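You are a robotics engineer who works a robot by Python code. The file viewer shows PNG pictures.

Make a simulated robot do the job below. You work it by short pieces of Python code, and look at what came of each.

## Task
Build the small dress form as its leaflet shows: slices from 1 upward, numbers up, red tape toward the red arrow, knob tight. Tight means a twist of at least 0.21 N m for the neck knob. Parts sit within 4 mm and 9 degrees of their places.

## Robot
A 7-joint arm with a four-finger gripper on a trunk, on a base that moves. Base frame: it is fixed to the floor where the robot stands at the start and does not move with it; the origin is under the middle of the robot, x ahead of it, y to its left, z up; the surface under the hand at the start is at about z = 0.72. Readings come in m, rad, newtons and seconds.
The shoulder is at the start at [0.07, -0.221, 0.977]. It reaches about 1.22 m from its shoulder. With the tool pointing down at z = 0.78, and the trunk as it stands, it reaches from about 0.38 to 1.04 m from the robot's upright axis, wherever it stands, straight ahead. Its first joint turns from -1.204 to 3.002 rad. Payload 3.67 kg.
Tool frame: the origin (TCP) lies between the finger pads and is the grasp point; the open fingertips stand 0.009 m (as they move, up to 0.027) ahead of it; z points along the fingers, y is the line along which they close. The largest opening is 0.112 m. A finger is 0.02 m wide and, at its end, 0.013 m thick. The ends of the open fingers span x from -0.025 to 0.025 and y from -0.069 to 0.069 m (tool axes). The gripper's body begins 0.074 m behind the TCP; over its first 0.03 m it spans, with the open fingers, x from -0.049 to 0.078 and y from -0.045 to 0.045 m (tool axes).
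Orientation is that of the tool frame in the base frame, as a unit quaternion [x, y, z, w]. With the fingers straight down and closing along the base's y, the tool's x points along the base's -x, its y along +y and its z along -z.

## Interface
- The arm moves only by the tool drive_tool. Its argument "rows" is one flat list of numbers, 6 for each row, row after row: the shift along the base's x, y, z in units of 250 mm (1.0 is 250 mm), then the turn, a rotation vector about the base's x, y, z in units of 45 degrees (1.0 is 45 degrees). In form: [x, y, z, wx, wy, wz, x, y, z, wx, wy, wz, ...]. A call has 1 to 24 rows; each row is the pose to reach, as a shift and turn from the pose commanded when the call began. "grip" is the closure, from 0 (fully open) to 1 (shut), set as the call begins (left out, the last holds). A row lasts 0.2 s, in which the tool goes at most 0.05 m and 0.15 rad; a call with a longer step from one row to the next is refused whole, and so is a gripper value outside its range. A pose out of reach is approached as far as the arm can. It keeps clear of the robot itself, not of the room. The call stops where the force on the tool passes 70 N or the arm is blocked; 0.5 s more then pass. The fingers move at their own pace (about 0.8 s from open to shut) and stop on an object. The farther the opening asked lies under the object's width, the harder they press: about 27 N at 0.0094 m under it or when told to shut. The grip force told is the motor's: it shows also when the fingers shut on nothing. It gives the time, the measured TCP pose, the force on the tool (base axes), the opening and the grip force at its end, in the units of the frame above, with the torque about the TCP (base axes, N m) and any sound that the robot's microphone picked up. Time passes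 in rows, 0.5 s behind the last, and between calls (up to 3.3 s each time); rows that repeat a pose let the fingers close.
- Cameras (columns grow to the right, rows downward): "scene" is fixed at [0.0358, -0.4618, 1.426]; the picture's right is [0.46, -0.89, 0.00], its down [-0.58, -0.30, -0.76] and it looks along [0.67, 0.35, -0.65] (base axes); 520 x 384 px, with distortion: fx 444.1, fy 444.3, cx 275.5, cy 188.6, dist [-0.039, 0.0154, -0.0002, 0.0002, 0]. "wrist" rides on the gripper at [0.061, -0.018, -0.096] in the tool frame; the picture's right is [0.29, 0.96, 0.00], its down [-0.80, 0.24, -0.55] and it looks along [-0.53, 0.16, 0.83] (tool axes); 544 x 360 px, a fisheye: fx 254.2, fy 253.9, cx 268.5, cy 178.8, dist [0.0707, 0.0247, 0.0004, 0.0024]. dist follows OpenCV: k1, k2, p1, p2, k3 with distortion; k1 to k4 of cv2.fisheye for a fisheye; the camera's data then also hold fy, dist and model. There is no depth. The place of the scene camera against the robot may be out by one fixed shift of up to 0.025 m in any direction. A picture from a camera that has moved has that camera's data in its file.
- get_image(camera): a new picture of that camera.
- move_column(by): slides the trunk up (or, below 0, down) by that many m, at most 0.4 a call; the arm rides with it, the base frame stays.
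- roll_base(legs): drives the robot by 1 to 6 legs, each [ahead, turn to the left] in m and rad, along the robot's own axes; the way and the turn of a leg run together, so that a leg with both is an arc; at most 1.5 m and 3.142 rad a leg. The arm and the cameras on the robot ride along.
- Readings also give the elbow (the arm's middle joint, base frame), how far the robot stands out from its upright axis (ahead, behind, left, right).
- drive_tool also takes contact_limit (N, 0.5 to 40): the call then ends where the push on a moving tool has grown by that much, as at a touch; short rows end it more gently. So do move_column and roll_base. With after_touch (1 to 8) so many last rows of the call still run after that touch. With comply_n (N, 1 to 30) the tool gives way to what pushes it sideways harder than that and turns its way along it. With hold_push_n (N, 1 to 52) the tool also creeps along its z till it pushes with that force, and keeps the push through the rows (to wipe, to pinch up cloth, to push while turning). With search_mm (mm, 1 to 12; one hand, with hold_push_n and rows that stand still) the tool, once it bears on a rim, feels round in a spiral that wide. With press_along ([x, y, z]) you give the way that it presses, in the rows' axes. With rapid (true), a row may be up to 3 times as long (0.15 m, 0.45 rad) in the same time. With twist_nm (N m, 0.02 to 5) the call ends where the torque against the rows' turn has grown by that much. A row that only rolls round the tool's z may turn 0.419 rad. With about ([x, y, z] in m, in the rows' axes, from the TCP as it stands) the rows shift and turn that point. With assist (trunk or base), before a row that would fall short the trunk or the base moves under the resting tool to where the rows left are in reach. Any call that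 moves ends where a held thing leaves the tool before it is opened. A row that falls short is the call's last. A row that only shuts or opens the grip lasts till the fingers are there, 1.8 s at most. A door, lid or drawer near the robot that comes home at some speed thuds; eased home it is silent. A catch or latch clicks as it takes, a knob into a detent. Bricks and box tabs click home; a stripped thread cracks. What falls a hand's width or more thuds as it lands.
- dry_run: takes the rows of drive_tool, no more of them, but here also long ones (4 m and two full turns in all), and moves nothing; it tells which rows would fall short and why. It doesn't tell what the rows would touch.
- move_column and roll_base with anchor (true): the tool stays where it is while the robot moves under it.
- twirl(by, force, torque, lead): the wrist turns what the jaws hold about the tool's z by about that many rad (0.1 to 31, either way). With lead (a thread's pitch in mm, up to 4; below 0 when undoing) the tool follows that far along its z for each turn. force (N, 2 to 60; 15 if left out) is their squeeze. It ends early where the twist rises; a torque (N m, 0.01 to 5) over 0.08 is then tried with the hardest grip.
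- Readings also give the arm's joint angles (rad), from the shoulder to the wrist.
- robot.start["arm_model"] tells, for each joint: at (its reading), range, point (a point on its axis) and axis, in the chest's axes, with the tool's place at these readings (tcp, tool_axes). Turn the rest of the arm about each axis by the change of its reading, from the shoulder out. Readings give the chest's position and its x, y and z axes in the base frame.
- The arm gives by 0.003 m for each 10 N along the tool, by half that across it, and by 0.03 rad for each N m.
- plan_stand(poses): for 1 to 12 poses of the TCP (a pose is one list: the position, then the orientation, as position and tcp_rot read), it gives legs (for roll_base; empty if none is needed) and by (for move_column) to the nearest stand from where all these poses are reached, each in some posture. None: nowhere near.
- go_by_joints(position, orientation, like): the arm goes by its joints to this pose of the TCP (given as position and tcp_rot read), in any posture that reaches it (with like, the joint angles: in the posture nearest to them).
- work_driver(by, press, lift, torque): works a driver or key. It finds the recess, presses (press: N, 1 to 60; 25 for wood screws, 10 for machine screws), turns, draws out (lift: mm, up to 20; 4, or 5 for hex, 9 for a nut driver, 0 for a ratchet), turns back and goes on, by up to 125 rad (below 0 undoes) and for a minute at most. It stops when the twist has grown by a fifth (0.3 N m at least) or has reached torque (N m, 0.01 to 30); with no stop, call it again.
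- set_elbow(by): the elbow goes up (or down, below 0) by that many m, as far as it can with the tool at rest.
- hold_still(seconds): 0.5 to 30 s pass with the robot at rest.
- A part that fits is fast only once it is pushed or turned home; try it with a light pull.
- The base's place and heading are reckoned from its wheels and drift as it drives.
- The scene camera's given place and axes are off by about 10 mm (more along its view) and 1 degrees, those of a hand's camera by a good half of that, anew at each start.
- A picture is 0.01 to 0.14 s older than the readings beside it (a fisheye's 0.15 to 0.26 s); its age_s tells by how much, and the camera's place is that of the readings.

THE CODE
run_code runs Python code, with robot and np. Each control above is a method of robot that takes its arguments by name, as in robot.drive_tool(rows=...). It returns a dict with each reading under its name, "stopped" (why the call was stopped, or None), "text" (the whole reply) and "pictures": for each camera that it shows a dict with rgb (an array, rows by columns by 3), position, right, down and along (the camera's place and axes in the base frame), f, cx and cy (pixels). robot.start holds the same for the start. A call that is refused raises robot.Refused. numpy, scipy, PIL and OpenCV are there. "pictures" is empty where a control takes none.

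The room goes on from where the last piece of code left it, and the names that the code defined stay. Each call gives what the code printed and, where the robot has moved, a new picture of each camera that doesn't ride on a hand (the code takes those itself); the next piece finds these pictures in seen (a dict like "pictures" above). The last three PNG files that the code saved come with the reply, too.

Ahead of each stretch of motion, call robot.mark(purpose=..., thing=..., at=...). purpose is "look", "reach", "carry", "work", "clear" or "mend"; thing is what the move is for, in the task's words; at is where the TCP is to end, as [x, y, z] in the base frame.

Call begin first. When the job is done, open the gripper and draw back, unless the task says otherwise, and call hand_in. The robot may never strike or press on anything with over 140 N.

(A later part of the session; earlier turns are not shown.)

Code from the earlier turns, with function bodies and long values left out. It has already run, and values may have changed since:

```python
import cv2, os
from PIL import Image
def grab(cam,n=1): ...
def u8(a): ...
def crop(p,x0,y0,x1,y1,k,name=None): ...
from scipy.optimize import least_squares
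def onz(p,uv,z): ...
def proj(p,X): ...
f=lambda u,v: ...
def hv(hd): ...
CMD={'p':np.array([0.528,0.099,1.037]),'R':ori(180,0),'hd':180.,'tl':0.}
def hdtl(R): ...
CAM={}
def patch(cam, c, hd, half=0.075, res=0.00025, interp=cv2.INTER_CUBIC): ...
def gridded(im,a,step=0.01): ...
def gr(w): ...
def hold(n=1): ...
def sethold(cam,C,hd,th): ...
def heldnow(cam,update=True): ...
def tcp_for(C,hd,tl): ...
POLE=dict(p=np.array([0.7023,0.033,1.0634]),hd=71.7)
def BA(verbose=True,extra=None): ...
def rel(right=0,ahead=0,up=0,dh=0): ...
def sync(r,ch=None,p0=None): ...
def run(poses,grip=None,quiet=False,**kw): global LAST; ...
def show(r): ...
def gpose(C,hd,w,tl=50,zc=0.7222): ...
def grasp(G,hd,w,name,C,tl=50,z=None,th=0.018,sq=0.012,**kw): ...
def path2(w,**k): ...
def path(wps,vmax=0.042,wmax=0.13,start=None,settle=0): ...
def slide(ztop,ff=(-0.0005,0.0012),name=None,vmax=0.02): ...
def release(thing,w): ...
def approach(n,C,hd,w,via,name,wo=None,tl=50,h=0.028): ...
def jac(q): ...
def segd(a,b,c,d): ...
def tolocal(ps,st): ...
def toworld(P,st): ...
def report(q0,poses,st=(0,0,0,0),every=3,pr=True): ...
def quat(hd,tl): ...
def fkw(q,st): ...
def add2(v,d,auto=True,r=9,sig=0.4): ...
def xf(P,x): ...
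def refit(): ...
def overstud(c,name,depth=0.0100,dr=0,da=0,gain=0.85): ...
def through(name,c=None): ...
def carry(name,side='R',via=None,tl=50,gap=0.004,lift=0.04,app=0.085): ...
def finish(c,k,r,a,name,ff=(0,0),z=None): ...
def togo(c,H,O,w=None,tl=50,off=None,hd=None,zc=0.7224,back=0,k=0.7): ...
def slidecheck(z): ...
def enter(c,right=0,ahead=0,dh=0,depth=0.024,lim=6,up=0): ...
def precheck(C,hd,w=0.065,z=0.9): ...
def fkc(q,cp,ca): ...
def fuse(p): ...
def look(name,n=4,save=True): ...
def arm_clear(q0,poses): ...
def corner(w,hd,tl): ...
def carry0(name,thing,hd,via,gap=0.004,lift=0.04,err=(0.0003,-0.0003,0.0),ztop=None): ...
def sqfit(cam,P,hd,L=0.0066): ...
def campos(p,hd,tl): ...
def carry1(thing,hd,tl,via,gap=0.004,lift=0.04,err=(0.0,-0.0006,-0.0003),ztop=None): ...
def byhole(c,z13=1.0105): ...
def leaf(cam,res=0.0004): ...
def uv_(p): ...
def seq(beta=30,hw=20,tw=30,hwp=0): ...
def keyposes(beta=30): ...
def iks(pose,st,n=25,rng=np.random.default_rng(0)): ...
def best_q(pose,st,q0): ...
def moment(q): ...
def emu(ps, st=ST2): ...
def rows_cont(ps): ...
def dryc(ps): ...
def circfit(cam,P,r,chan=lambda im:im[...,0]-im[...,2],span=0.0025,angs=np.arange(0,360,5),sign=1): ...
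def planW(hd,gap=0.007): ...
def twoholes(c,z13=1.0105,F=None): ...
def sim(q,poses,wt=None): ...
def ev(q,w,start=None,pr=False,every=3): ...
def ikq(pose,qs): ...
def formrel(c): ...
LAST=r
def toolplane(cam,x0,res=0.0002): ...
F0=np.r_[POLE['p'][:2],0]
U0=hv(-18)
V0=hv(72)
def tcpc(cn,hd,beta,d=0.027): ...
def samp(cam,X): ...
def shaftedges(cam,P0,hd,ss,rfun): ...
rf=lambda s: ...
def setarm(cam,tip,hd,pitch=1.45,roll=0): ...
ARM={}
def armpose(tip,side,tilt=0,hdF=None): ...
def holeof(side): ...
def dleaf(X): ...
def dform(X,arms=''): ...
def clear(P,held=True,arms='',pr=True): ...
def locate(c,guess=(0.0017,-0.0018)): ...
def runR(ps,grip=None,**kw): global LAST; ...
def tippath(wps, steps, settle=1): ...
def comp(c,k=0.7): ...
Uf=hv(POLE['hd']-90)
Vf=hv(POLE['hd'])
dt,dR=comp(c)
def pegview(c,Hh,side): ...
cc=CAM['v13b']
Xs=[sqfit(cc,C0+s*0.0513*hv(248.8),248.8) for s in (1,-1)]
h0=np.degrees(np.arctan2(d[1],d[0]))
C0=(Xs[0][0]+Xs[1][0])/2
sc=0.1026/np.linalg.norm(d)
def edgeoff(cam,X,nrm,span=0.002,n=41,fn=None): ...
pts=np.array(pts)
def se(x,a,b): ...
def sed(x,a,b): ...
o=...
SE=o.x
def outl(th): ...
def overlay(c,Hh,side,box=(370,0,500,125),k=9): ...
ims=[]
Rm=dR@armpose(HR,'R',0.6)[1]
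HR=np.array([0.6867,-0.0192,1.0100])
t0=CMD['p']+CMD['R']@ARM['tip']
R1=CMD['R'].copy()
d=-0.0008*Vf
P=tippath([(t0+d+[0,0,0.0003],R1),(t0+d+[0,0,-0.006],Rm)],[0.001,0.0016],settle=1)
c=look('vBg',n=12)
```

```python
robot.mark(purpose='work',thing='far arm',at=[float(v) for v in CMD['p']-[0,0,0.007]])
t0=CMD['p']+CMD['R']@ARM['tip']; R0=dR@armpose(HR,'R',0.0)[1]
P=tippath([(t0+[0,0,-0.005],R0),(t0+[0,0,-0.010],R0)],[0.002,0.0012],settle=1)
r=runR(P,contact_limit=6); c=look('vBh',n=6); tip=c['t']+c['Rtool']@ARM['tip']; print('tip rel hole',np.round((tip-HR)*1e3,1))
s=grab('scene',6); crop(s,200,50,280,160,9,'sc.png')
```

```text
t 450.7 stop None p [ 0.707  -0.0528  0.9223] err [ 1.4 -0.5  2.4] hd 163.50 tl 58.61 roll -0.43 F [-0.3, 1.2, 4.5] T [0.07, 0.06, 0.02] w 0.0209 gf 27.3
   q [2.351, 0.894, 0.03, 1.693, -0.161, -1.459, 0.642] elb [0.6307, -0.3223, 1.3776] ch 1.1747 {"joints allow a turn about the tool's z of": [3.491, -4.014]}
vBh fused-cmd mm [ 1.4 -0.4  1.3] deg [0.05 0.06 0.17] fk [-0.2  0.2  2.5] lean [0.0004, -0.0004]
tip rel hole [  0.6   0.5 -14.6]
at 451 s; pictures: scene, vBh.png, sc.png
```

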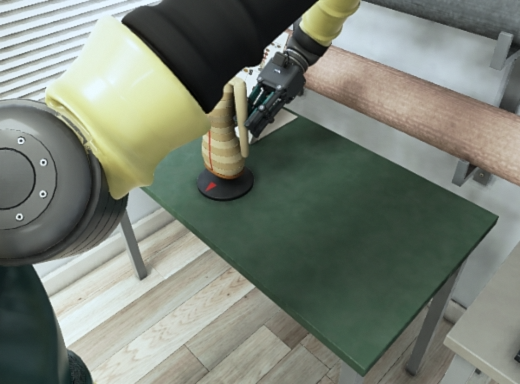

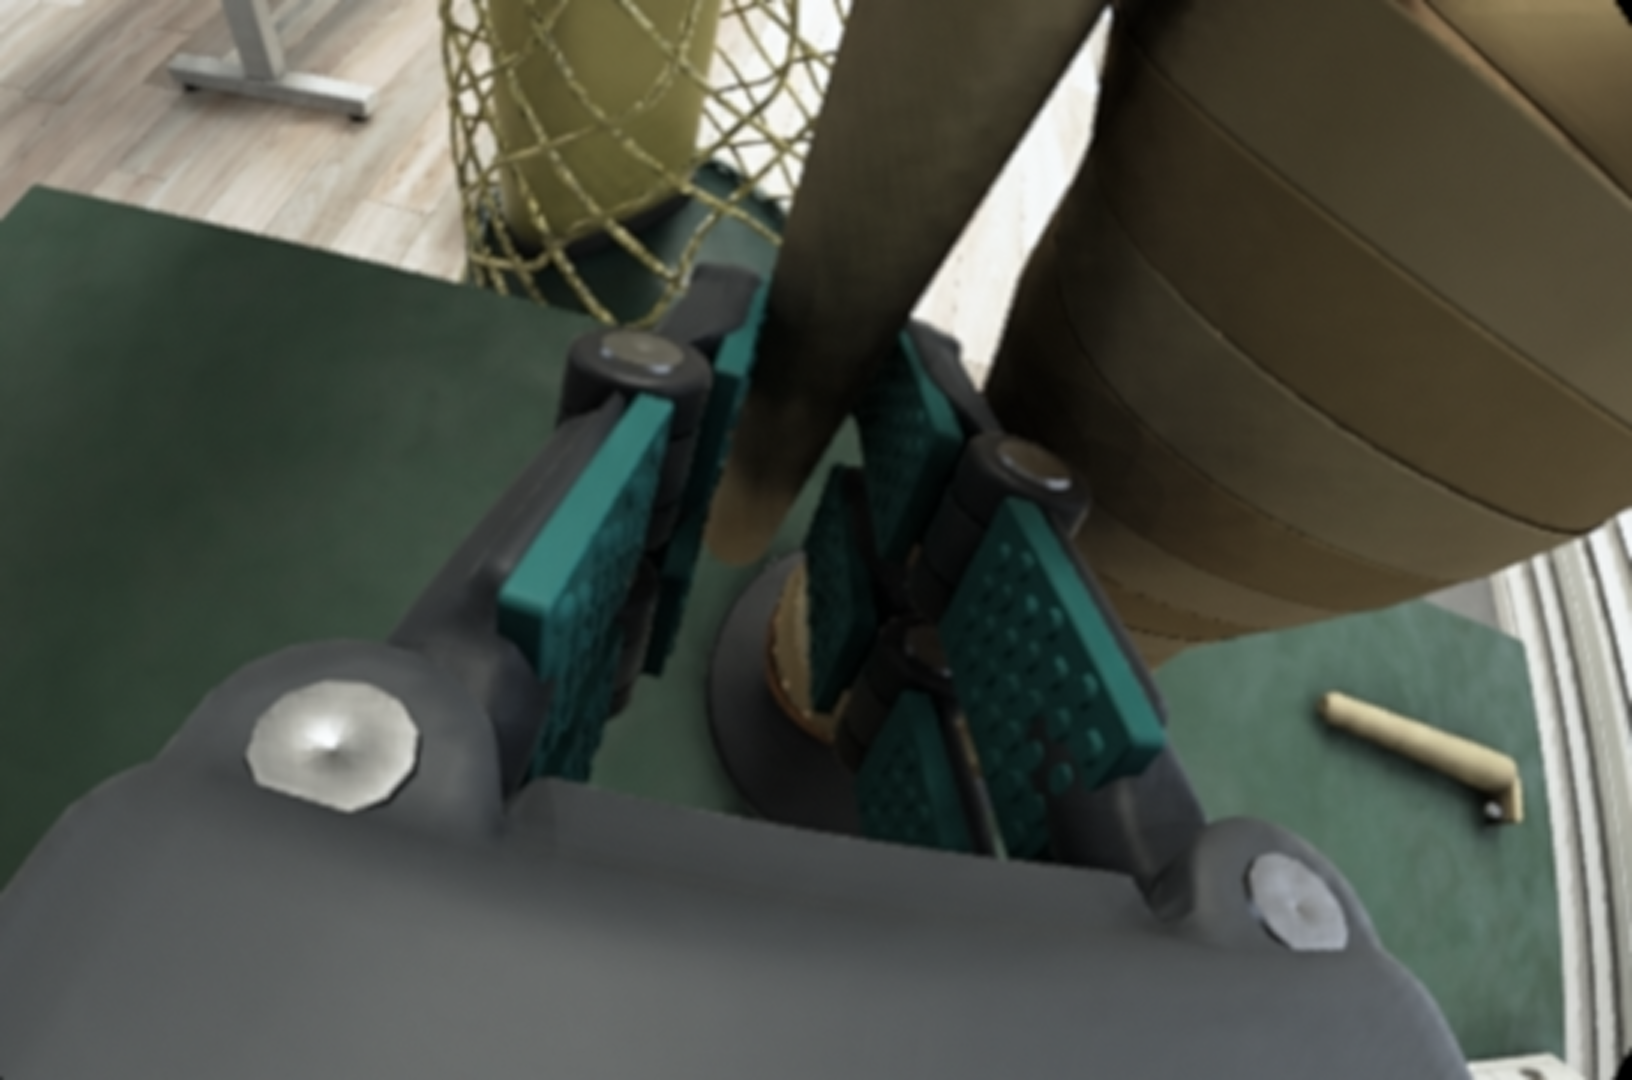

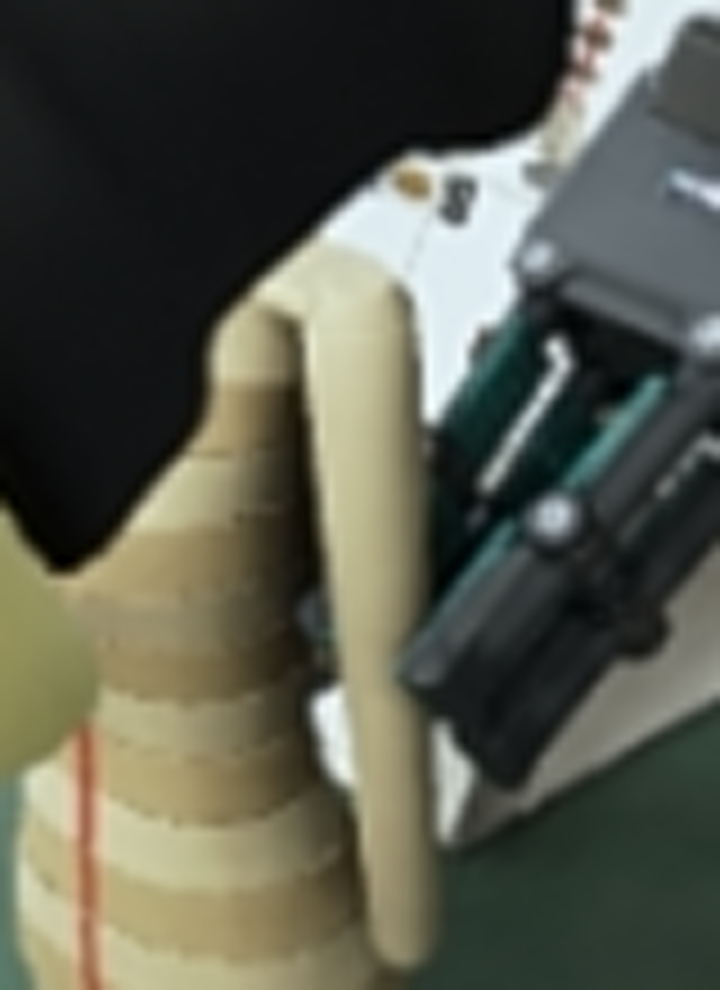

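```python
hA=65.9; cA=np.array([0.82,0.35,0.722])+0.010*V0-0.0448*U0
print('peg A seen',onz(CAM['vBa'],np.array([f(527,27)]),0.7355)[0],'pred',cA+0.0665*hv(hA)+0.0265*hv(hA-90))
GA=tcpc(cA,hA,30); VA=(np.r_[cA[:2]+0.035*hv(hA)[:2],0.808],hA,-8)
q0=np.array(LAST['joint angles']); p0=CMD['p'].copy()
wA=[(p0+0.03*Uf,CMD['hd'],CMD['tl'],0.015),(p0+0.075*Uf+[0,0,0.04],158,57),(F0+0.125*Uf+0.03*Vf+[0,0,1.06],125,32),(F0+0.06*Uf+0.25*Vf+[0,0,1.0],85,2),(VA[0]+[0,-0.003,0.05],hA+3,-7),VA]
P=path(wA,wmax=0.14,settle=1); clear(P[4:],held=False,arms='R',pr=False); qa=ev(q0,wA+[(GA,hA,-30)],pr=False); dryc(wA[1:]+[(GA,hA,-30)])
pL,RL=armpose(holeof('L'),'L'); hL,tL=hdtl(RL); hL=hL-360 if hL>180 else hL; print(pL,hL,tL)
LKL=pL+0.034*Vf-0.004*Uf+[0,0,0.055]
cands={
 'a':[(GA+[0,0,0.035],hA,-30,0.03),(GA+[-0.012,-0.02,0.14],62,-20),(F0+0.22*Vf-0.035*Uf+[0,0,0.98],35,20),(LKL+0.03*Vf-0.005*Uf+[0,0,0.012],hL+8,tL-5),(LKL,hL,tL)],
 'b':[(GA+[0,0,0.035],hA,-30,0.03),(GA+[-0.012,-0.02,0.14],64,-15),(F0+0.24*Vf-0.035*Uf+[0,0,0.97],55,35),(LKL+0.04*Vf-0.005*Uf+[0,0,0.012],hL+20,tL),(LKL,hL,tL)],
 'c':[(GA+[0,0,0.035],hA,-30,0.03),(GA+[-0.012,-0.02,0.14],55,-22),(F0+0.22*Vf-0.035*Uf+[0,0,0.98],18,15),(LKL+0.03*Vf-0.005*Uf+[0,0,0.012],hL+3,tL-10),(LKL,hL,tL)]}
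for k,w in cands.items():
    print(k); ev(qa,w+[(pL-[0,0,0.014],hL,tL)],start=(GA,hA,-30),pr=True,every=3); dryc(wA[2:]+[(GA,hA,-30)]+w+[(pL-[0,0,0.014],hL,tL)])
```

```text
peg A seen [0.8318 0.4224 0.7355] pred [0.8318 0.4232 0.722 ]
min [0.044 0.125 0.058]
   n 26 [ 1.78 -0.33 -0.34  1.02  0.22 -1.28  2.64] fore 0.230 err 0.000 marg 0.07 mom -1.00 maxstep 0.14
every row is in reach
[0.6969 0.1123 0.9362] -16.836664318368847 58.82763961484161
a
0 [0.777 0.366 0.772] 66 -30 [ 1.8  -0.33 -0.33  1.04  0.22 -1.29  2.64] e0.000 elb [0.49 0.27 1.26] wr [0.82 0.47 0.96] fore 0.338 hand 0.345
3 [0.768 0.352 0.882] 63 -23 [ 2.05 -0.34 -0.28  1.28  0.28 -1.19  2.59] e0.000 elb [0.46 0.26 1.37] wr [0.81 0.43 1.09] fore 0.359 hand 0.329
6 [0.749 0.304 0.948] 52 -2 [ 2.33 -0.29 -0.22  1.67  0.5  -0.79  2.53] e0.000 elb [0.42 0.2  1.5 ] wr [0.75 0.31 1.17] fore 0.305 hand 0.279
9 [0.734 0.258 0.977] 38 17 [ 2.51 -0.18 -0.12  1.97  0.73 -0.33  2.46] e0.000 elb [0.41 0.12 1.57] wr [0.68 0.22 1.19] fore 0.227 hand 0.209
12 [0.722 0.225 0.992] 21 33 [ 2.59 -0.01  0.03  2.17  0.87  0.21  2.52] e0.000 elb [0.43 0.04 1.6 ] wr [0.61 0.18 1.18] fore 0.212 hand 0.179
15 [0.712 0.198 1.002] 1 47 [ 2.58 -0.06  0.11  2.26  1.    0.61  2.77] e0.000 elb [0.42 0.07 1.6 ] wr [0.55 0.19 1.15] fore 0.241 hand 0.168
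18 [0.702 0.141 0.987] -17 59 [ 2.5  -0.16  0.11  2.29  1.2   0.89  2.96] e0.000 elb [0.41 0.12 1.57] wr [0.52 0.2  1.1 ] fore 0.249 hand 0.112
21 [0.697 0.112 0.922] -17 59 [2.33 0.08 0.19 2.31 1.04 1.17 3.  ] e0.000 elb [0.53 0.07 1.51] wr [0.52 0.17 1.04] fore 0.225 hand 0.083
   n 22 [2.33 0.08 0.19 2.31 1.04 1.17 3.  ] fore 0.210 err 0.000 marg 0.00 mom -1.93 maxstep 0.19
every row is in reach
b
0 [0.777 0.366 0.772] 66 -30 [ 1.8  -0.33 -0.33  1.04  0.22 -1.29  2.64] e0.000 elb [0.49 0.27 1.26] wr [0.82 0.47 0.96] fore 0.338 hand 0.345
3 [0.768 0.351 0.883] 65 -19 [ 2.08 -0.34 -0.27  1.33  0.3  -1.11  2.55] e0.000 elb [0.46 0.25 1.39] wr [0.8  0.42 1.09] fore 0.356 hand 0.329
6 [0.754 0.319 0.935] 62 5 [ 2.34 -0.22 -0.14  1.7   0.51 -0.63  2.34] e0.000 elb [0.44 0.18 1.51] wr [0.75 0.3  1.16] fore 0.291 hand 0.284
9 [0.742 0.283 0.962] 57 28 [ 2.48  0.17  0.09  2.    0.6  -0.04  2.08] e0.000 elb [ 0.52 -0.01  1.56] wr [0.69 0.19 1.16] fore 0.191 hand 0.190
12 [0.727 0.242 0.986] 43 46 [2.47 0.54 0.29 2.23 0.48 0.58 2.14] e0.000 elb [ 0.59 -0.17  1.51] wr [0.61 0.13 1.14] fore 0.157 hand 0.150
15 [0.717 0.213 0.999] 21 56 [2.42 0.51 0.37 2.33 0.57 1.06 2.38] e0.000 elb [ 0.59 -0.15  1.5 ] wr [0.55 0.15 1.12] fore 0.200 hand 0.166
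18 [0.708 0.177 1.002] -3 59 [2.38 0.42 0.44 2.32 0.9  1.35 2.57] e0.000 elb [ 0.59 -0.09  1.5 ] wr [0.52 0.19 1.12] fore 0.235 hand 0.148
21 [0.699 0.124 0.952] -17 59 [2.28 0.41 0.42 2.31 1.01 1.47 2.75] e0.000 elb [ 0.61 -0.07  1.47] wr [0.52 0.18 1.07] fore 0.209 hand 0.095
23 [0.697 0.112 0.922] -17 59 [2.23 0.41 0.4  2.31 0.96 1.48 2.8 ] e0.000 elb [ 0.63 -0.06  1.44] wr [0.52 0.17 1.04] fore 0.192 hand 0.083
   n 24 [2.23 0.41 0.4  2.31 0.96 1.48 2.8 ] fore 0.153 err 0.000 marg 0.06 mom -2.49 maxstep 0.22
every row is in reach
c
0 [0.777 0.366 0.773] 66 -30 [ 1.8  -0.33 -0.33  1.04  0.22 -1.29  2.64] e0.000 elb [0.49 0.27 1.26] wr [0.82 0.47 0.96] fore 0.338 hand 0.345
3 [0.768 0.35  0.886] 57 -24 [ 2.04 -0.33 -0.3   1.26  0.31 -1.24  2.66] e0.000 elb [0.46 0.26 1.37] wr [0.82 0.43 1.09] fore 0.357 hand 0.328
6 [0.75  0.307 0.946] 39 -7 [ 2.29 -0.32 -0.27  1.61  0.52 -0.92  2.74] e0.000 elb [0.42 0.22 1.48] wr [0.77 0.32 1.17] fore 0.317 hand 0.282
9 [0.735 0.261 0.975] 22 10 [ 2.46 -0.33 -0.23  1.9   0.74 -0.53  2.79] e0.000 elb [0.37 0.19 1.54] wr [0.7  0.25 1.19] fore 0.252 hand 0.226
12 [0.721 0.224 0.992] 5 27 [ 2.56 -0.38 -0.18  2.1   0.94 -0.16  2.9 ] e0.000 elb [0.32 0.18 1.56] wr [0.62 0.22 1.19] fore 0.239 hand 0.193
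15 [0.709 0.186 1.003] -12 45 [ 2.59 -0.4  -0.06  2.21  1.38  0.3   2.78] e0.000 elb [0.3  0.19 1.57] wr [0.56 0.22 1.16] fore 0.257 hand 0.157
18 [0.699 0.123 0.953] -17 59 [ 2.41 -0.04  0.14  2.31  1.11  1.03  3.  ] e0.000 elb [0.47 0.1  1.54] wr [0.52 0.18 1.07] fore 0.236 hand 0.093
20 [0.697 0.112 0.922] -17 59 [2.33 0.08 0.19 2.31 1.04 1.17 3.  ] e0.000 elb [0.53 0.07 1.51] wr [0.52 0.17 1.04] fore 0.225 hand 0.083
   n 21 [2.33 0.08 0.19 2.31 1.04 1.17 3.  ] fore 0.225 err 0.023 marg 0.00 mom -1.93 maxstep 0.53
would fall short: row 9, 10, 11 (row 9: the arm would meet the robot's body; short by 0.08 m and 0.977 rad; another posture of the arm reaches the last pose; with assist the robot looks for a place from which the rows are in reach)
at 451 s; pictures: scene
```

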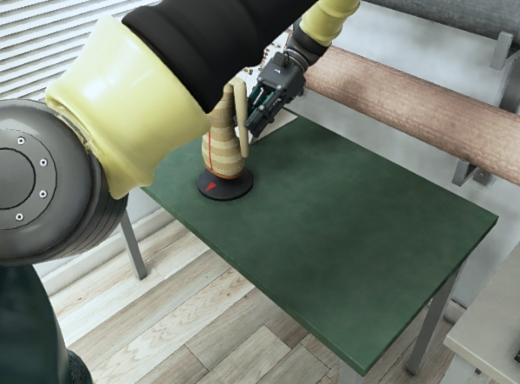

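```python
robot.mark(purpose='clear',thing='far arm',at=[float(v) for v in p0+0.035*Uf])
runR([(CMD['p']+[0,0,0.0012],CMD['R'])],grip=gr(0.0275))
runR([(CMD['p']+d*Uf,CMD['R']) for d in (0.004,0.013,0.026,0.04)],contact_limit=4)
s=grab('scene',6); crop(s,200,50,280,160,9,'sc0.png')
if not LAST['stopped']:
    robot.mark(purpose='reach',thing='near arm',at=[float(v) for v in GA])
    P=path(wA[1:],wmax=0.14,settle=1); print(len(P)); run(P,grip=gr(0.040)); c=look('vAa',n=10)
    E=shaftedges(c,cA,hA,np.arange(-0.08,0.075,0.01),rf)
    for s_,l,r_ in E: print('%.0f  l %.2f r %.2f mid %.2f dia %.2f'%(s_*1e3,l*1e3,r_*1e3,(l+r_)*500,(r_-l)*1e3))
    im,a_,b_=patch(c,np.r_[cA[:2],0.7355]+0.072*hv(hA)+0.027*hv(hA-90),hA,0.02,0.00005); Image.fromarray(gridded(im*1.2,a_,0.0025)).save('plan.png')
```

```text
t 451.4 stop None p [ 0.707  -0.0524  0.9218] err [ 1.4 -0.1  0.7] hd 163.49 tl 58.76 roll -0.45 F [-0.8, -0.1, -0.1] T [0.0, -0.01, 0.01] w 0.0277 gf 0.0
   q [2.351, 0.894, 0.031, 1.693, -0.159, -1.459, 0.642] elb [0.6295, -0.319, 1.3802] ch 1.1746 {"joints allow a turn about the tool's z of": [3.491, -4.014]}
t 453.6 stop None p [ 0.7458 -0.0638  0.9218] err [ 1.9 -0.   0.7] hd 163.28 tl 58.68 roll -0.30 F [-0.1, 1.0, 0.6] T [0.03, -0.01, 0.0] w 0.0277 gf 0.2
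   q [2.304, 0.885, 0.047, 1.587, -0.15, -1.532, 0.611] elb [0.6389, -0.3132, 1.3714] ch 1.1746 {"joints allow a turn about the tool's z of": [3.491, -4.014]}
23
t 458.3 stop None p [0.7964 0.4057 0.8081] err [1.6 0.4 0.1] hd 66.19 tl -8.08 roll -0.20 F [0.8, 1.0, -0.5] T [0.0, -0.02, 0.02] w 0.0395 gf 0.1
   q [1.976, -0.278, -0.192, 1.225, 0.3, -0.909, 2.56] elb [0.4943, 0.2459, 1.3403] ch 1.1752 {"joints allow a turn about the tool's z of": [0.524, -6.283]}
vAa fused-cmd mm [ 1.5  0.1 -0. ] deg [0.03 0.12 0.3 ] fk [ 1.1 -2.2  0.1] lean [0.0005, -0.0001]
-80  l -11.43 r 7.05 mid -2.19 dia 18.48
-70  l -11.83 r 7.56 mid -2.13 dia 19.38
-60  l -12.12 r 8.24 mid -1.94 dia 20.36
-50  l -12.21 r 8.31 mid -1.95 dia 20.52
-40  l -12.42 r 8.77 mid -1.83 dia 21.19
-30  l -12.64 r 9.01 mid -1.81 dia 21.64
-20  l -12.86 r 9.13 mid -1.86 dia 21.99
-10  l -13.14 r 9.71 mid -1.71 dia 22.86
-0  l -13.22 r 10.05 mid -1.58 dia 23.27
10  l -13.43 r 10.39 mid -1.52 dia 23.83
20  l -13.72 r 10.66 mid -1.53 dia 24.38
30  l -13.90 r 10.78 mid -1.56 dia 24.68
40  l -13.98 r 11.23 mid -1.37 dia 25.21
50  l -14.32 r 11.41 mid -1.45 dia 25.73
60  l -14.43 r 11.62 mid -1.40 dia 26.05
70  l -14.43 r 12.11 mid -1.16 dia 26.53
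at 458 s; pictures: scene, sc0.png, vAa.png, plan.png
```

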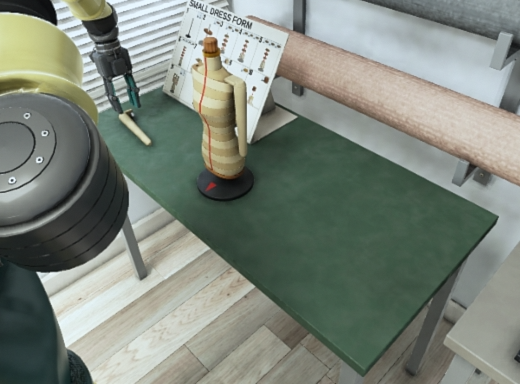

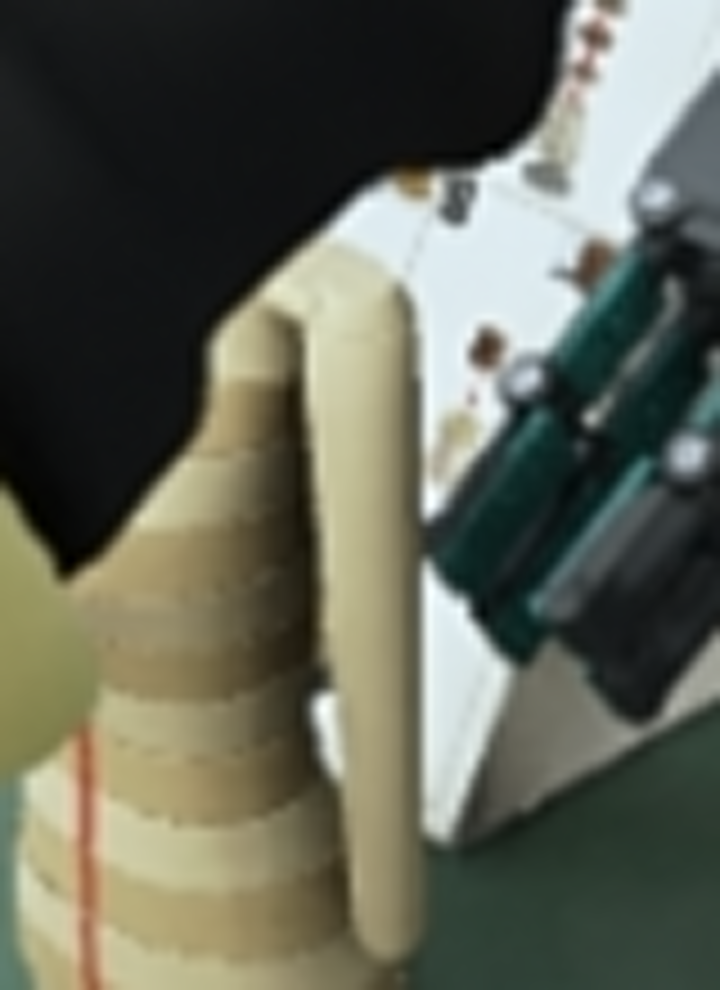

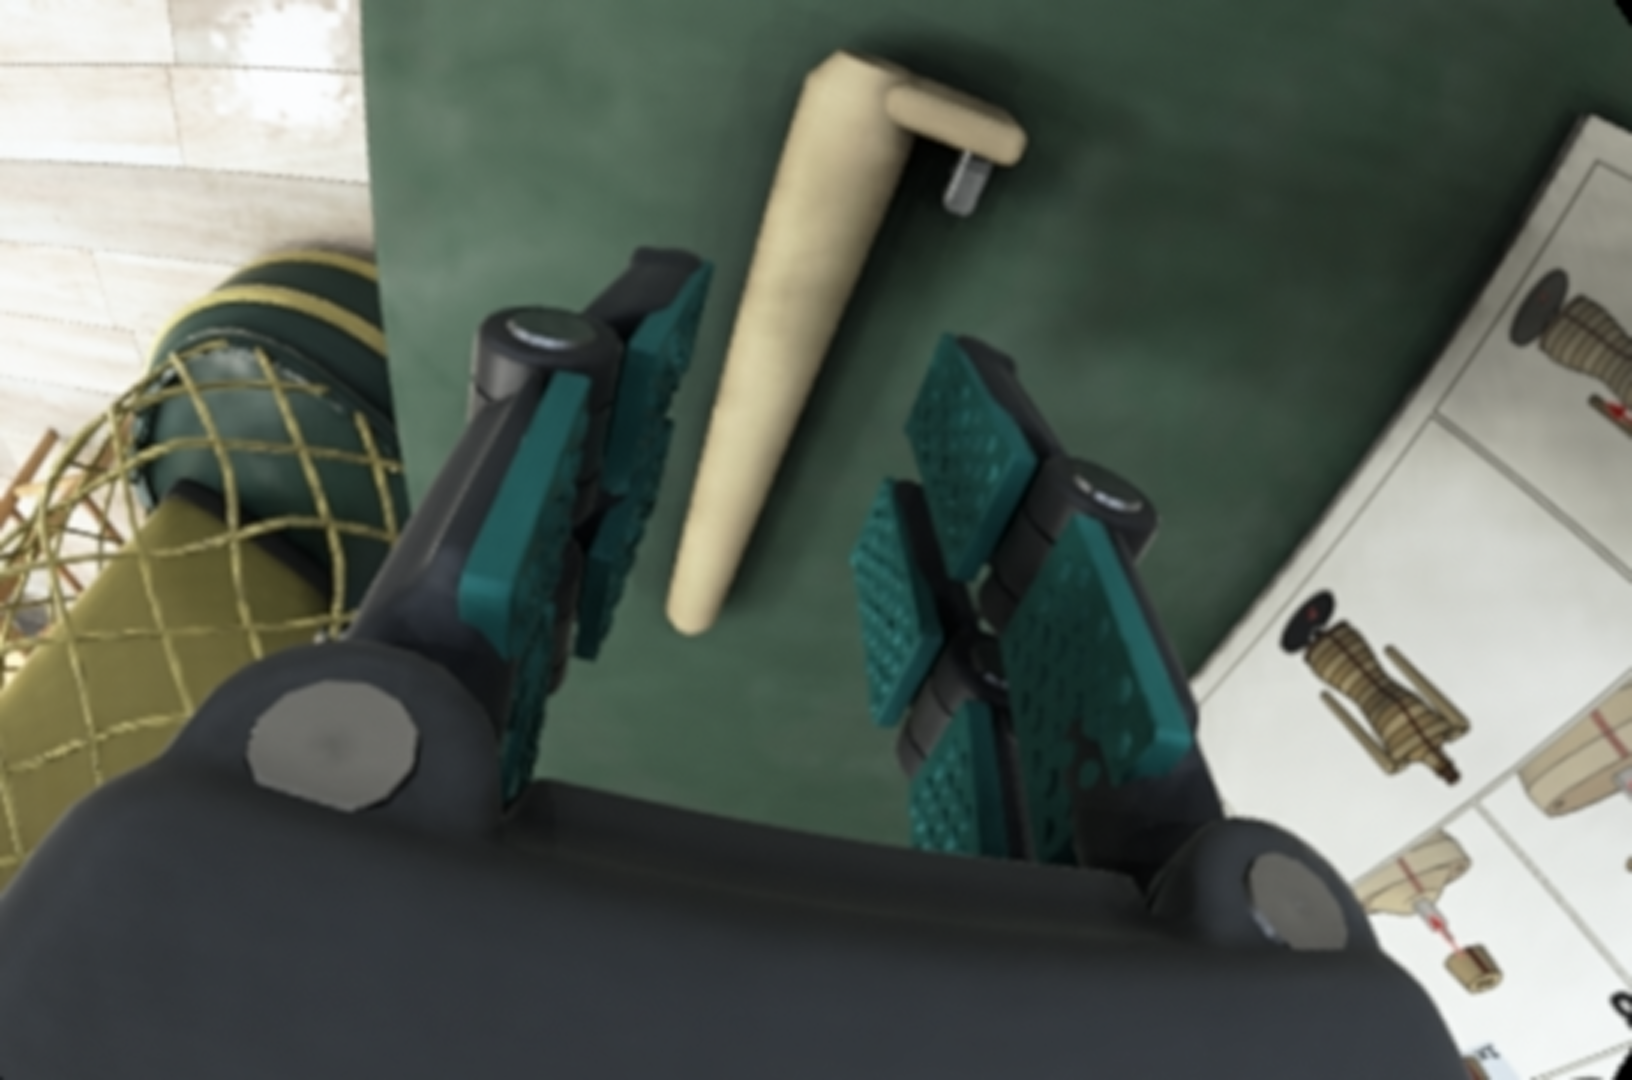

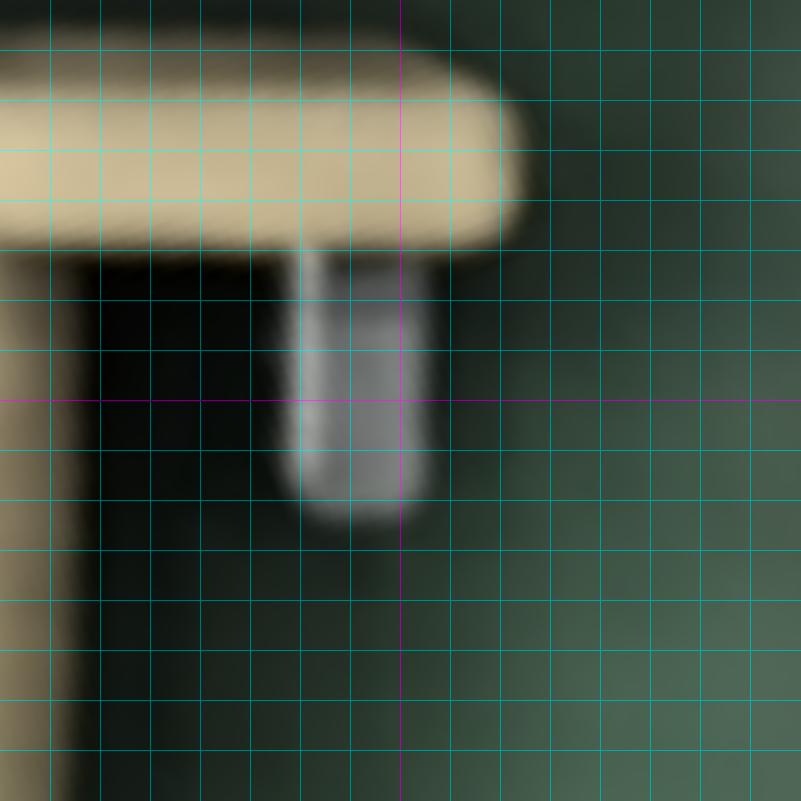

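```python
axA=cA-0.00165*hv(hA-90)-0.0012*hv(hA); hA=65.57; e=c['t']-CMD['p']
GA=tcpc(np.r_[(axA+0.0007*hv(hA))[:2],0.7218],hA,30)-e*[0.6,0.6,0.5]
P=path([(GA+0.028*np.array([*(0.5*hv(hA)[:2]),0.87]),hA,-27),(GA,hA,-30,0.012)],settle=1)
r=run(P); c=look('vAb',n=8,save=False)
E=shaftedges(c,axA,hA,np.arange(-0.07,0.061,0.02),rf); mid=np.nanmedian(E[:,1]+E[:,2])*500
cn=c['t']+c['Rtool']@np.array([0.025,0,0.027]); off=(cn-axA)@hv(hA-90)*1e3; print('shaft mid %.2f corner right %.2f ahead %.2f z %.4f'%(mid,off,(cn-axA)@hv(hA)*1e3,cn[2]))
if abs(mid-off)<1.3 and np.linalg.norm(r['force'])<3:
    run(hold(1),grip=gr(0.010)); c=look('vAc',n=10)
    E=shaftedges(c,axA,hA,np.arange(-0.07,0.061,0.02),rf)
    for s_,l,r_ in E: print('%.0f  l %.2f r %.2f mid %.2f dia %.2f'%(s_*1e3,l*1e3,r_*1e3,(l+r_)*500,(r_-l)*1e3))
    ims=[]
    for nm in ('vAa','vAb','vAc'):
        im,a_,b_=patch(CAM[nm],np.r_[axA[:2],0.7355]+0.068*hv(hA)+0.026*hv(hA-90),hA,0.0125,0.00005); ims.append(gridded(im*1.2,a_,0.0025))
    Image.fromarray(np.hstack(ims)).save('plan.png')
    a=crop(CAM['vBc'],395,0,445,30,16); b=crop(c,395,0,445,30,16); Image.fromarray(u8(np.hstack([a,b])*1.2)).save('cmp.png')
```

```text
t 460.0 stop None p [0.7763 0.366  0.7582] err [ 1.8 -0.1  0.5] hd 65.71 tl -29.89 roll 0.15 F [-0.5, -0.8, -0.7] T [0.0, -0.01, 0.02] w 0.0395 gf 0.0
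   q [1.787, -0.318, -0.305, 1.026, 0.188, -1.278, 2.663] elb [0.5007, 0.2688, 1.252] ch 1.1752 {"joints allow a turn about the tool's z of": [0.349, -6.283]}
vAb fused-cmd mm [ 1.5 -1.  -0.6] deg [ 0.06 -0.19  0.12] fk [ 1.4 -1.2  1.9] lean [0.0003, -0.0001]
shaft mid -1.04 corner right 1.05 ahead 0.06 z 0.7212
at 460 s; pictures: scene
```

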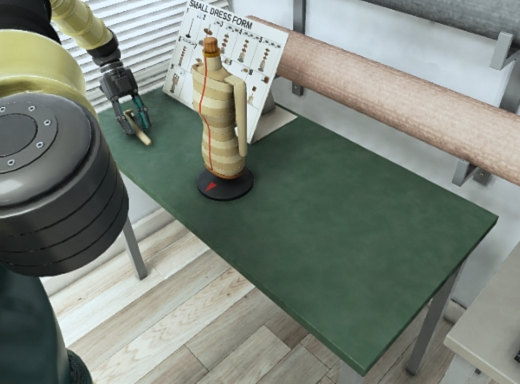

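```python
run([rel(-1.4,0,0)],quiet=True); run(hold(1),grip=gr(0.010)); c=look('vAc',n=10)
E=shaftedges(c,axA,hA,np.arange(-0.07,0.061,0.02),rf)
for s_,l,r_ in E: print('%.0f  l %.2f r %.2f mid %.2f dia %.2f'%(s_*1e3,l*1e3,r_*1e3,(l+r_)*500,(r_-l)*1e3))
ims=[]
for nm in ('vAa','vAb','vAc'):
    im,a_,b_=patch(CAM[nm],np.r_[axA[:2],0.7355]+0.068*hv(hA)+0.026*hv(hA-90),hA,0.0125,0.00005); ims.append(gridded(im*1.2,a_,0.0025))
Image.fromarray(np.hstack(ims)).save('plan.png')
a=crop(CAM['vBc'],395,0,445,30,16); b=crop(c,395,0,445,30,16); Image.fromarray(u8(np.hstack([a,b])*1.2)).save('cmp.png')
```

```text
t 461.1 stop None p [0.7733 0.3664 0.756 ] err [ 0.1 -0.3 -1.7] hd 65.71 tl -29.89 roll 0.15 F [-0.9, -0.1, 0.1] T [0.0, -0.02, -0.01] w 0.021 gf 27.4
   q [1.791, -0.321, -0.305, 1.031, 0.19, -1.274, 2.663] elb [0.4985, 0.2728, 1.2516] ch 1.1763 {'mean force': [-0.07, 0.1, -0.01], "joints allow a turn about the tool's z of": [0.349, -6.283]}
vAc fused-cmd mm [ 1.2 -0.5 -0.7] deg [ 0.12 -0.22  0.1 ] fk [-1.  -0.8 -1.7] lean [0.0003, 0.0]
-70  l -11.10 r 8.37 mid -1.37 dia 19.48
-50  l -10.73 r 10.00 mid -0.36 dia 20.74
-30  l -10.28 r 9.18 mid -0.55 dia 19.46
-10  l -10.28 r 9.78 mid -0.25 dia 20.06
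10  l -12.10 r 10.50 mid -0.80 dia 22.60
30  l -13.01 r 11.19 mid -0.91 dia 24.20
50  l -13.57 r 11.87 mid -0.85 dia 25.44
at 461 s; pictures: scene, vAc.png, plan.png, cmp.png
```

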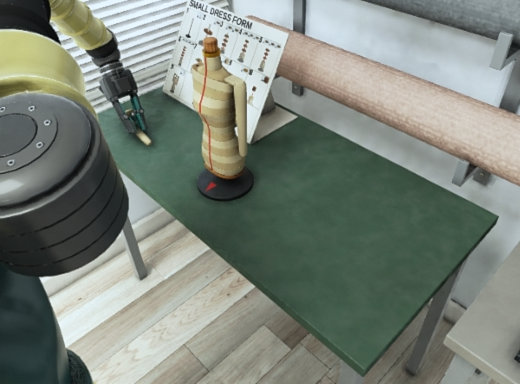

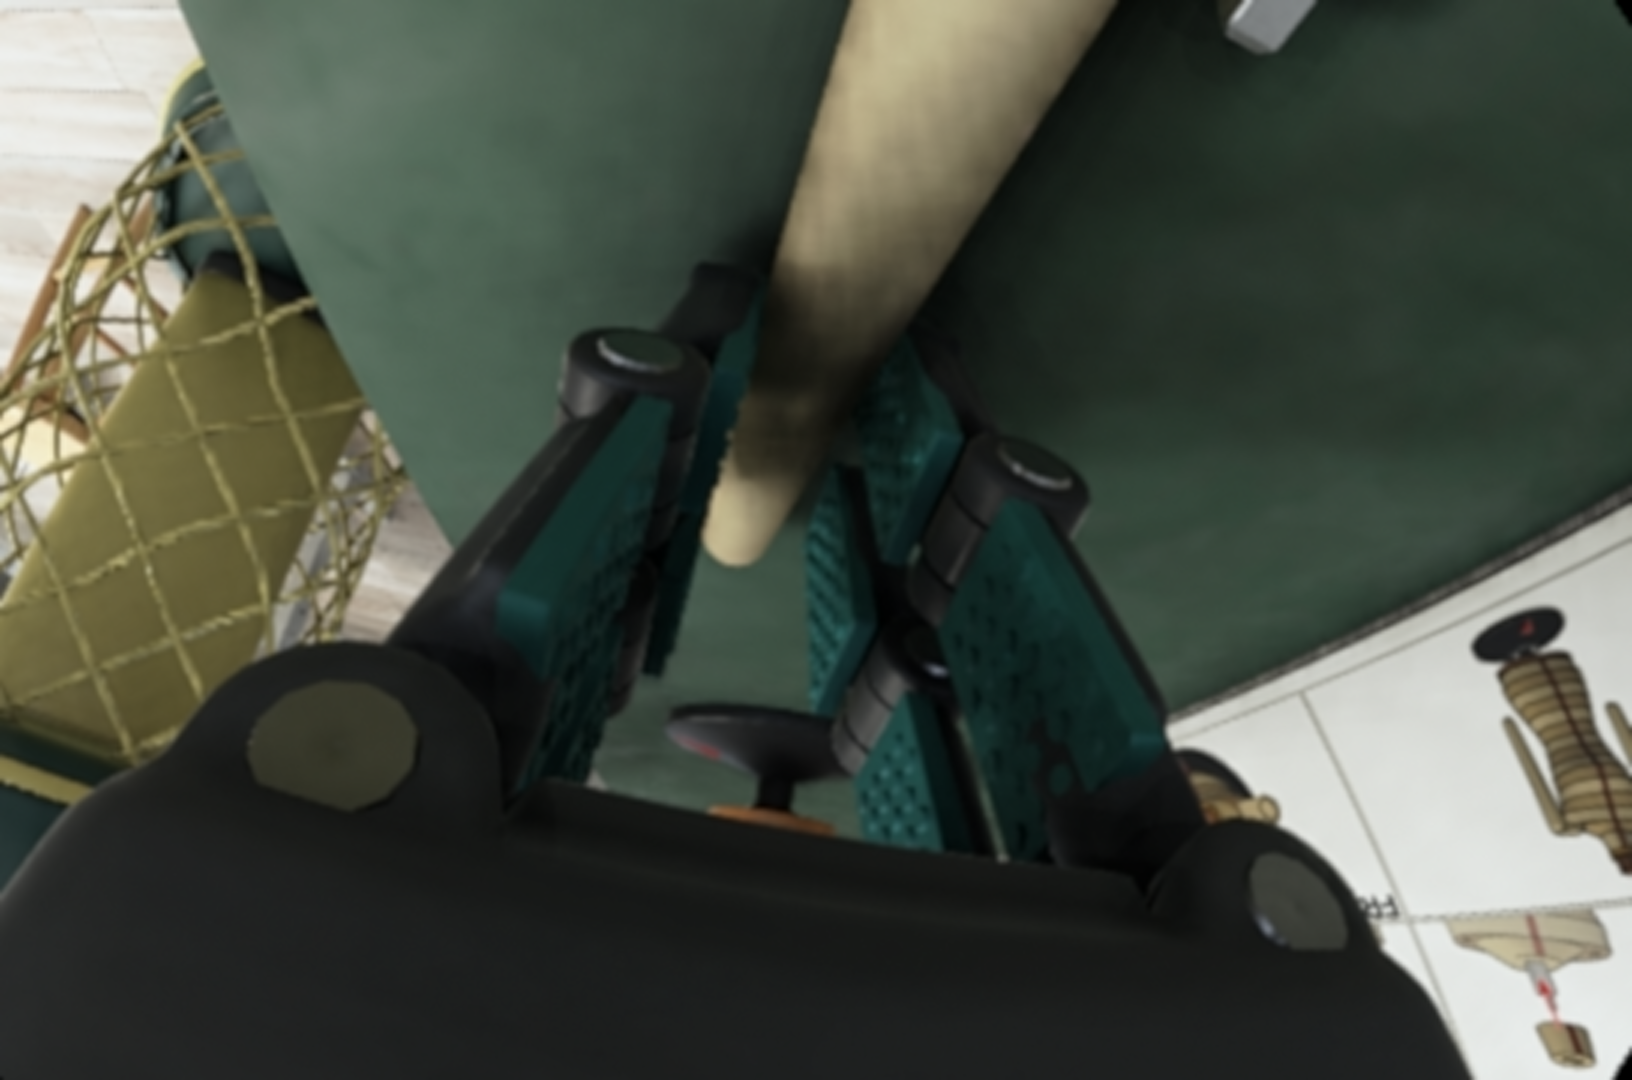

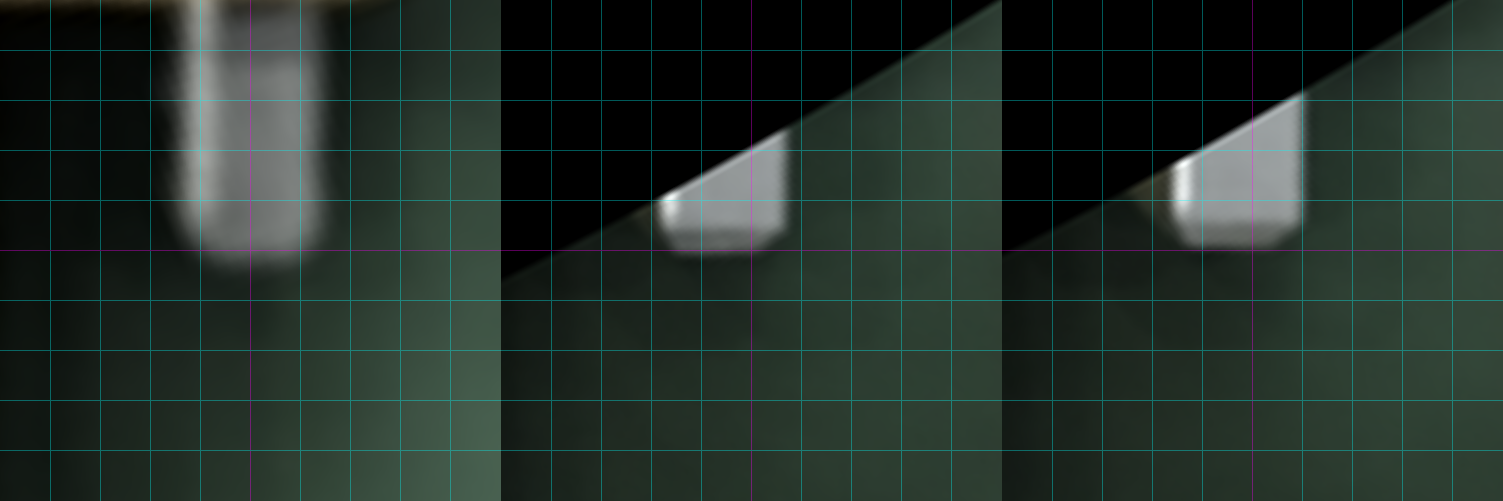

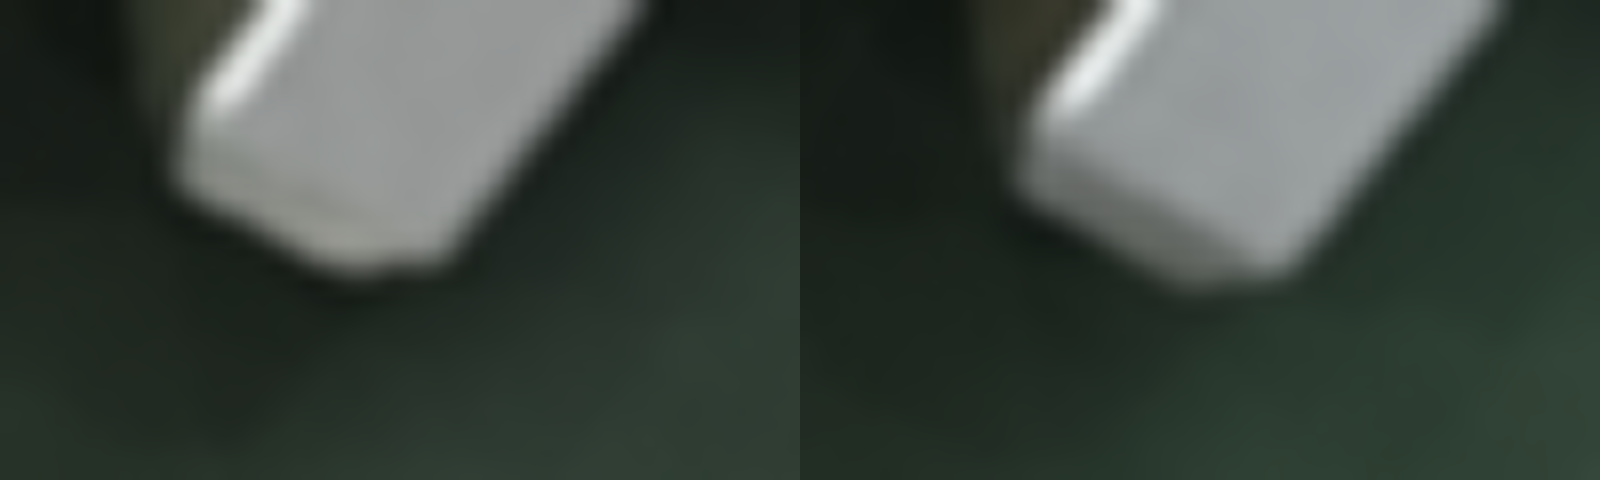

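```python
ARM['tip']=ARM['tip']+ARM['M']@np.array([0.0003,0.0002,0.0007])
POLE['p'][:2]=(np.array([0.6867,-0.0192])+0.0513*Vf[:2]); F0=np.r_[POLE['p'][:2],0]; print(F0)
pL,RL=armpose(holeof('L'),'L'); hL,tL=hdtl(RL); hL=hL-360 if hL>180 else hL
LKL=pL+0.034*Vf-0.004*Uf+[0,0,0.055]; G0=CMD['p'].copy()
w=[(G0+[0,0,0.035],hA,-30,0.03),(G0+[-0.012,-0.02,0.14],64,-15),(F0+0.24*Vf-0.035*Uf+[0,0,0.97],52,33),(LKL+0.04*Vf-0.006*Uf+[0,0,0.012],hL+17,tL),(LKL+0.006*Vf+[0,0,0.004],hL,tL,0.03),(LKL,hL,tL,0.008)]
P=path(w,wmax=0.14,settle=1); print(len(P)); clear(P,pr=False,arms='R'); q=ev(np.array(LAST['joint angles']),w+[(pL-[0,0,0.014],hL,tL)]); dryc(P[:-3]+[(pL-[0,0,0.014],hL,tL)])
```

```text
[0.7014 0.0299 0.    ]
24
min [0.023 0.157 0.016 0.033 0.139 0.013]
   n 24 [2.27 0.3  0.32 2.31 1.   1.38 2.87] fore 0.164 err 0.000 marg 0.07 mom -2.31 maxstep 0.22
every row is in reach
at 461 s; pictures: scene
```

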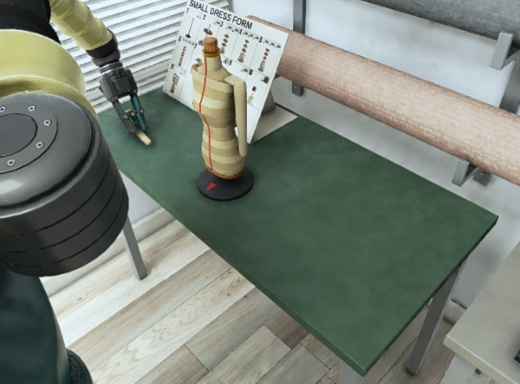

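```python
w[2]=(w[2][0],56,36); w[3]=(w[3][0],hL+21,tL)
P=path(w,wmax=0.14,settle=1); print(len(P)); clear(P,pr=False,arms='R'); q=ev(np.array(LAST['joint angles']),w+[(pL-[0,0,0.014],hL,tL)])
t=robot.dry_run(rows=rows_cont(P[:23]+[(pL-[0,0,0.014],hL,tL)]))['text']; print(t)
if t.startswith('every'):
    robot.mark(purpose='carry',thing='near arm',at=[float(v) for v in pL-[0,0,0.014]])
    run(P); c=look('vAd',n=10)
    s=grab('scene',6); crop(s,140,0,280,160,6,'sc.png')
    Image.fromarray(gridded(*patch(c,np.r_[F0[:2],1.0105],POLE['hd']-90,0.08,0.00016)[:2])).save('plan.png')
```

```text
24
min [0.023 0.157 0.017 0.033 0.139 0.014]
   n 25 [2.24 0.38 0.38 2.31 0.97 1.46 2.81] fore 0.149 err 0.000 marg 0.07 mom -2.45 maxstep 0.21
every row is in reach
t 466.1 stop None p [0.7042 0.1476 0.9916] err [0.7 0.7 0.6] hd -17.25 tl 58.87 roll -0.09 F [-0.1, 0.4, -0.6] T [0.02, 0.0, 0.04] w 0.021 gf 27.4
   q [2.405, 0.262, 0.363, 2.279, 1.14, 1.319, 2.74] elb [0.5523, -0.031, 1.5282] ch 1.176 {"joints allow a turn about the tool's z of": [0.698, -2.793]}
vAd fused-cmd mm [ 0.9 -0.6  1. ] deg [ 0.09 -0.06 -0.31] fk [-0.7 -1.   0.2] lean [0.0002, 0.0]
at 466 s; pictures: scene, vAd.png, sc.png, plan.png
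```

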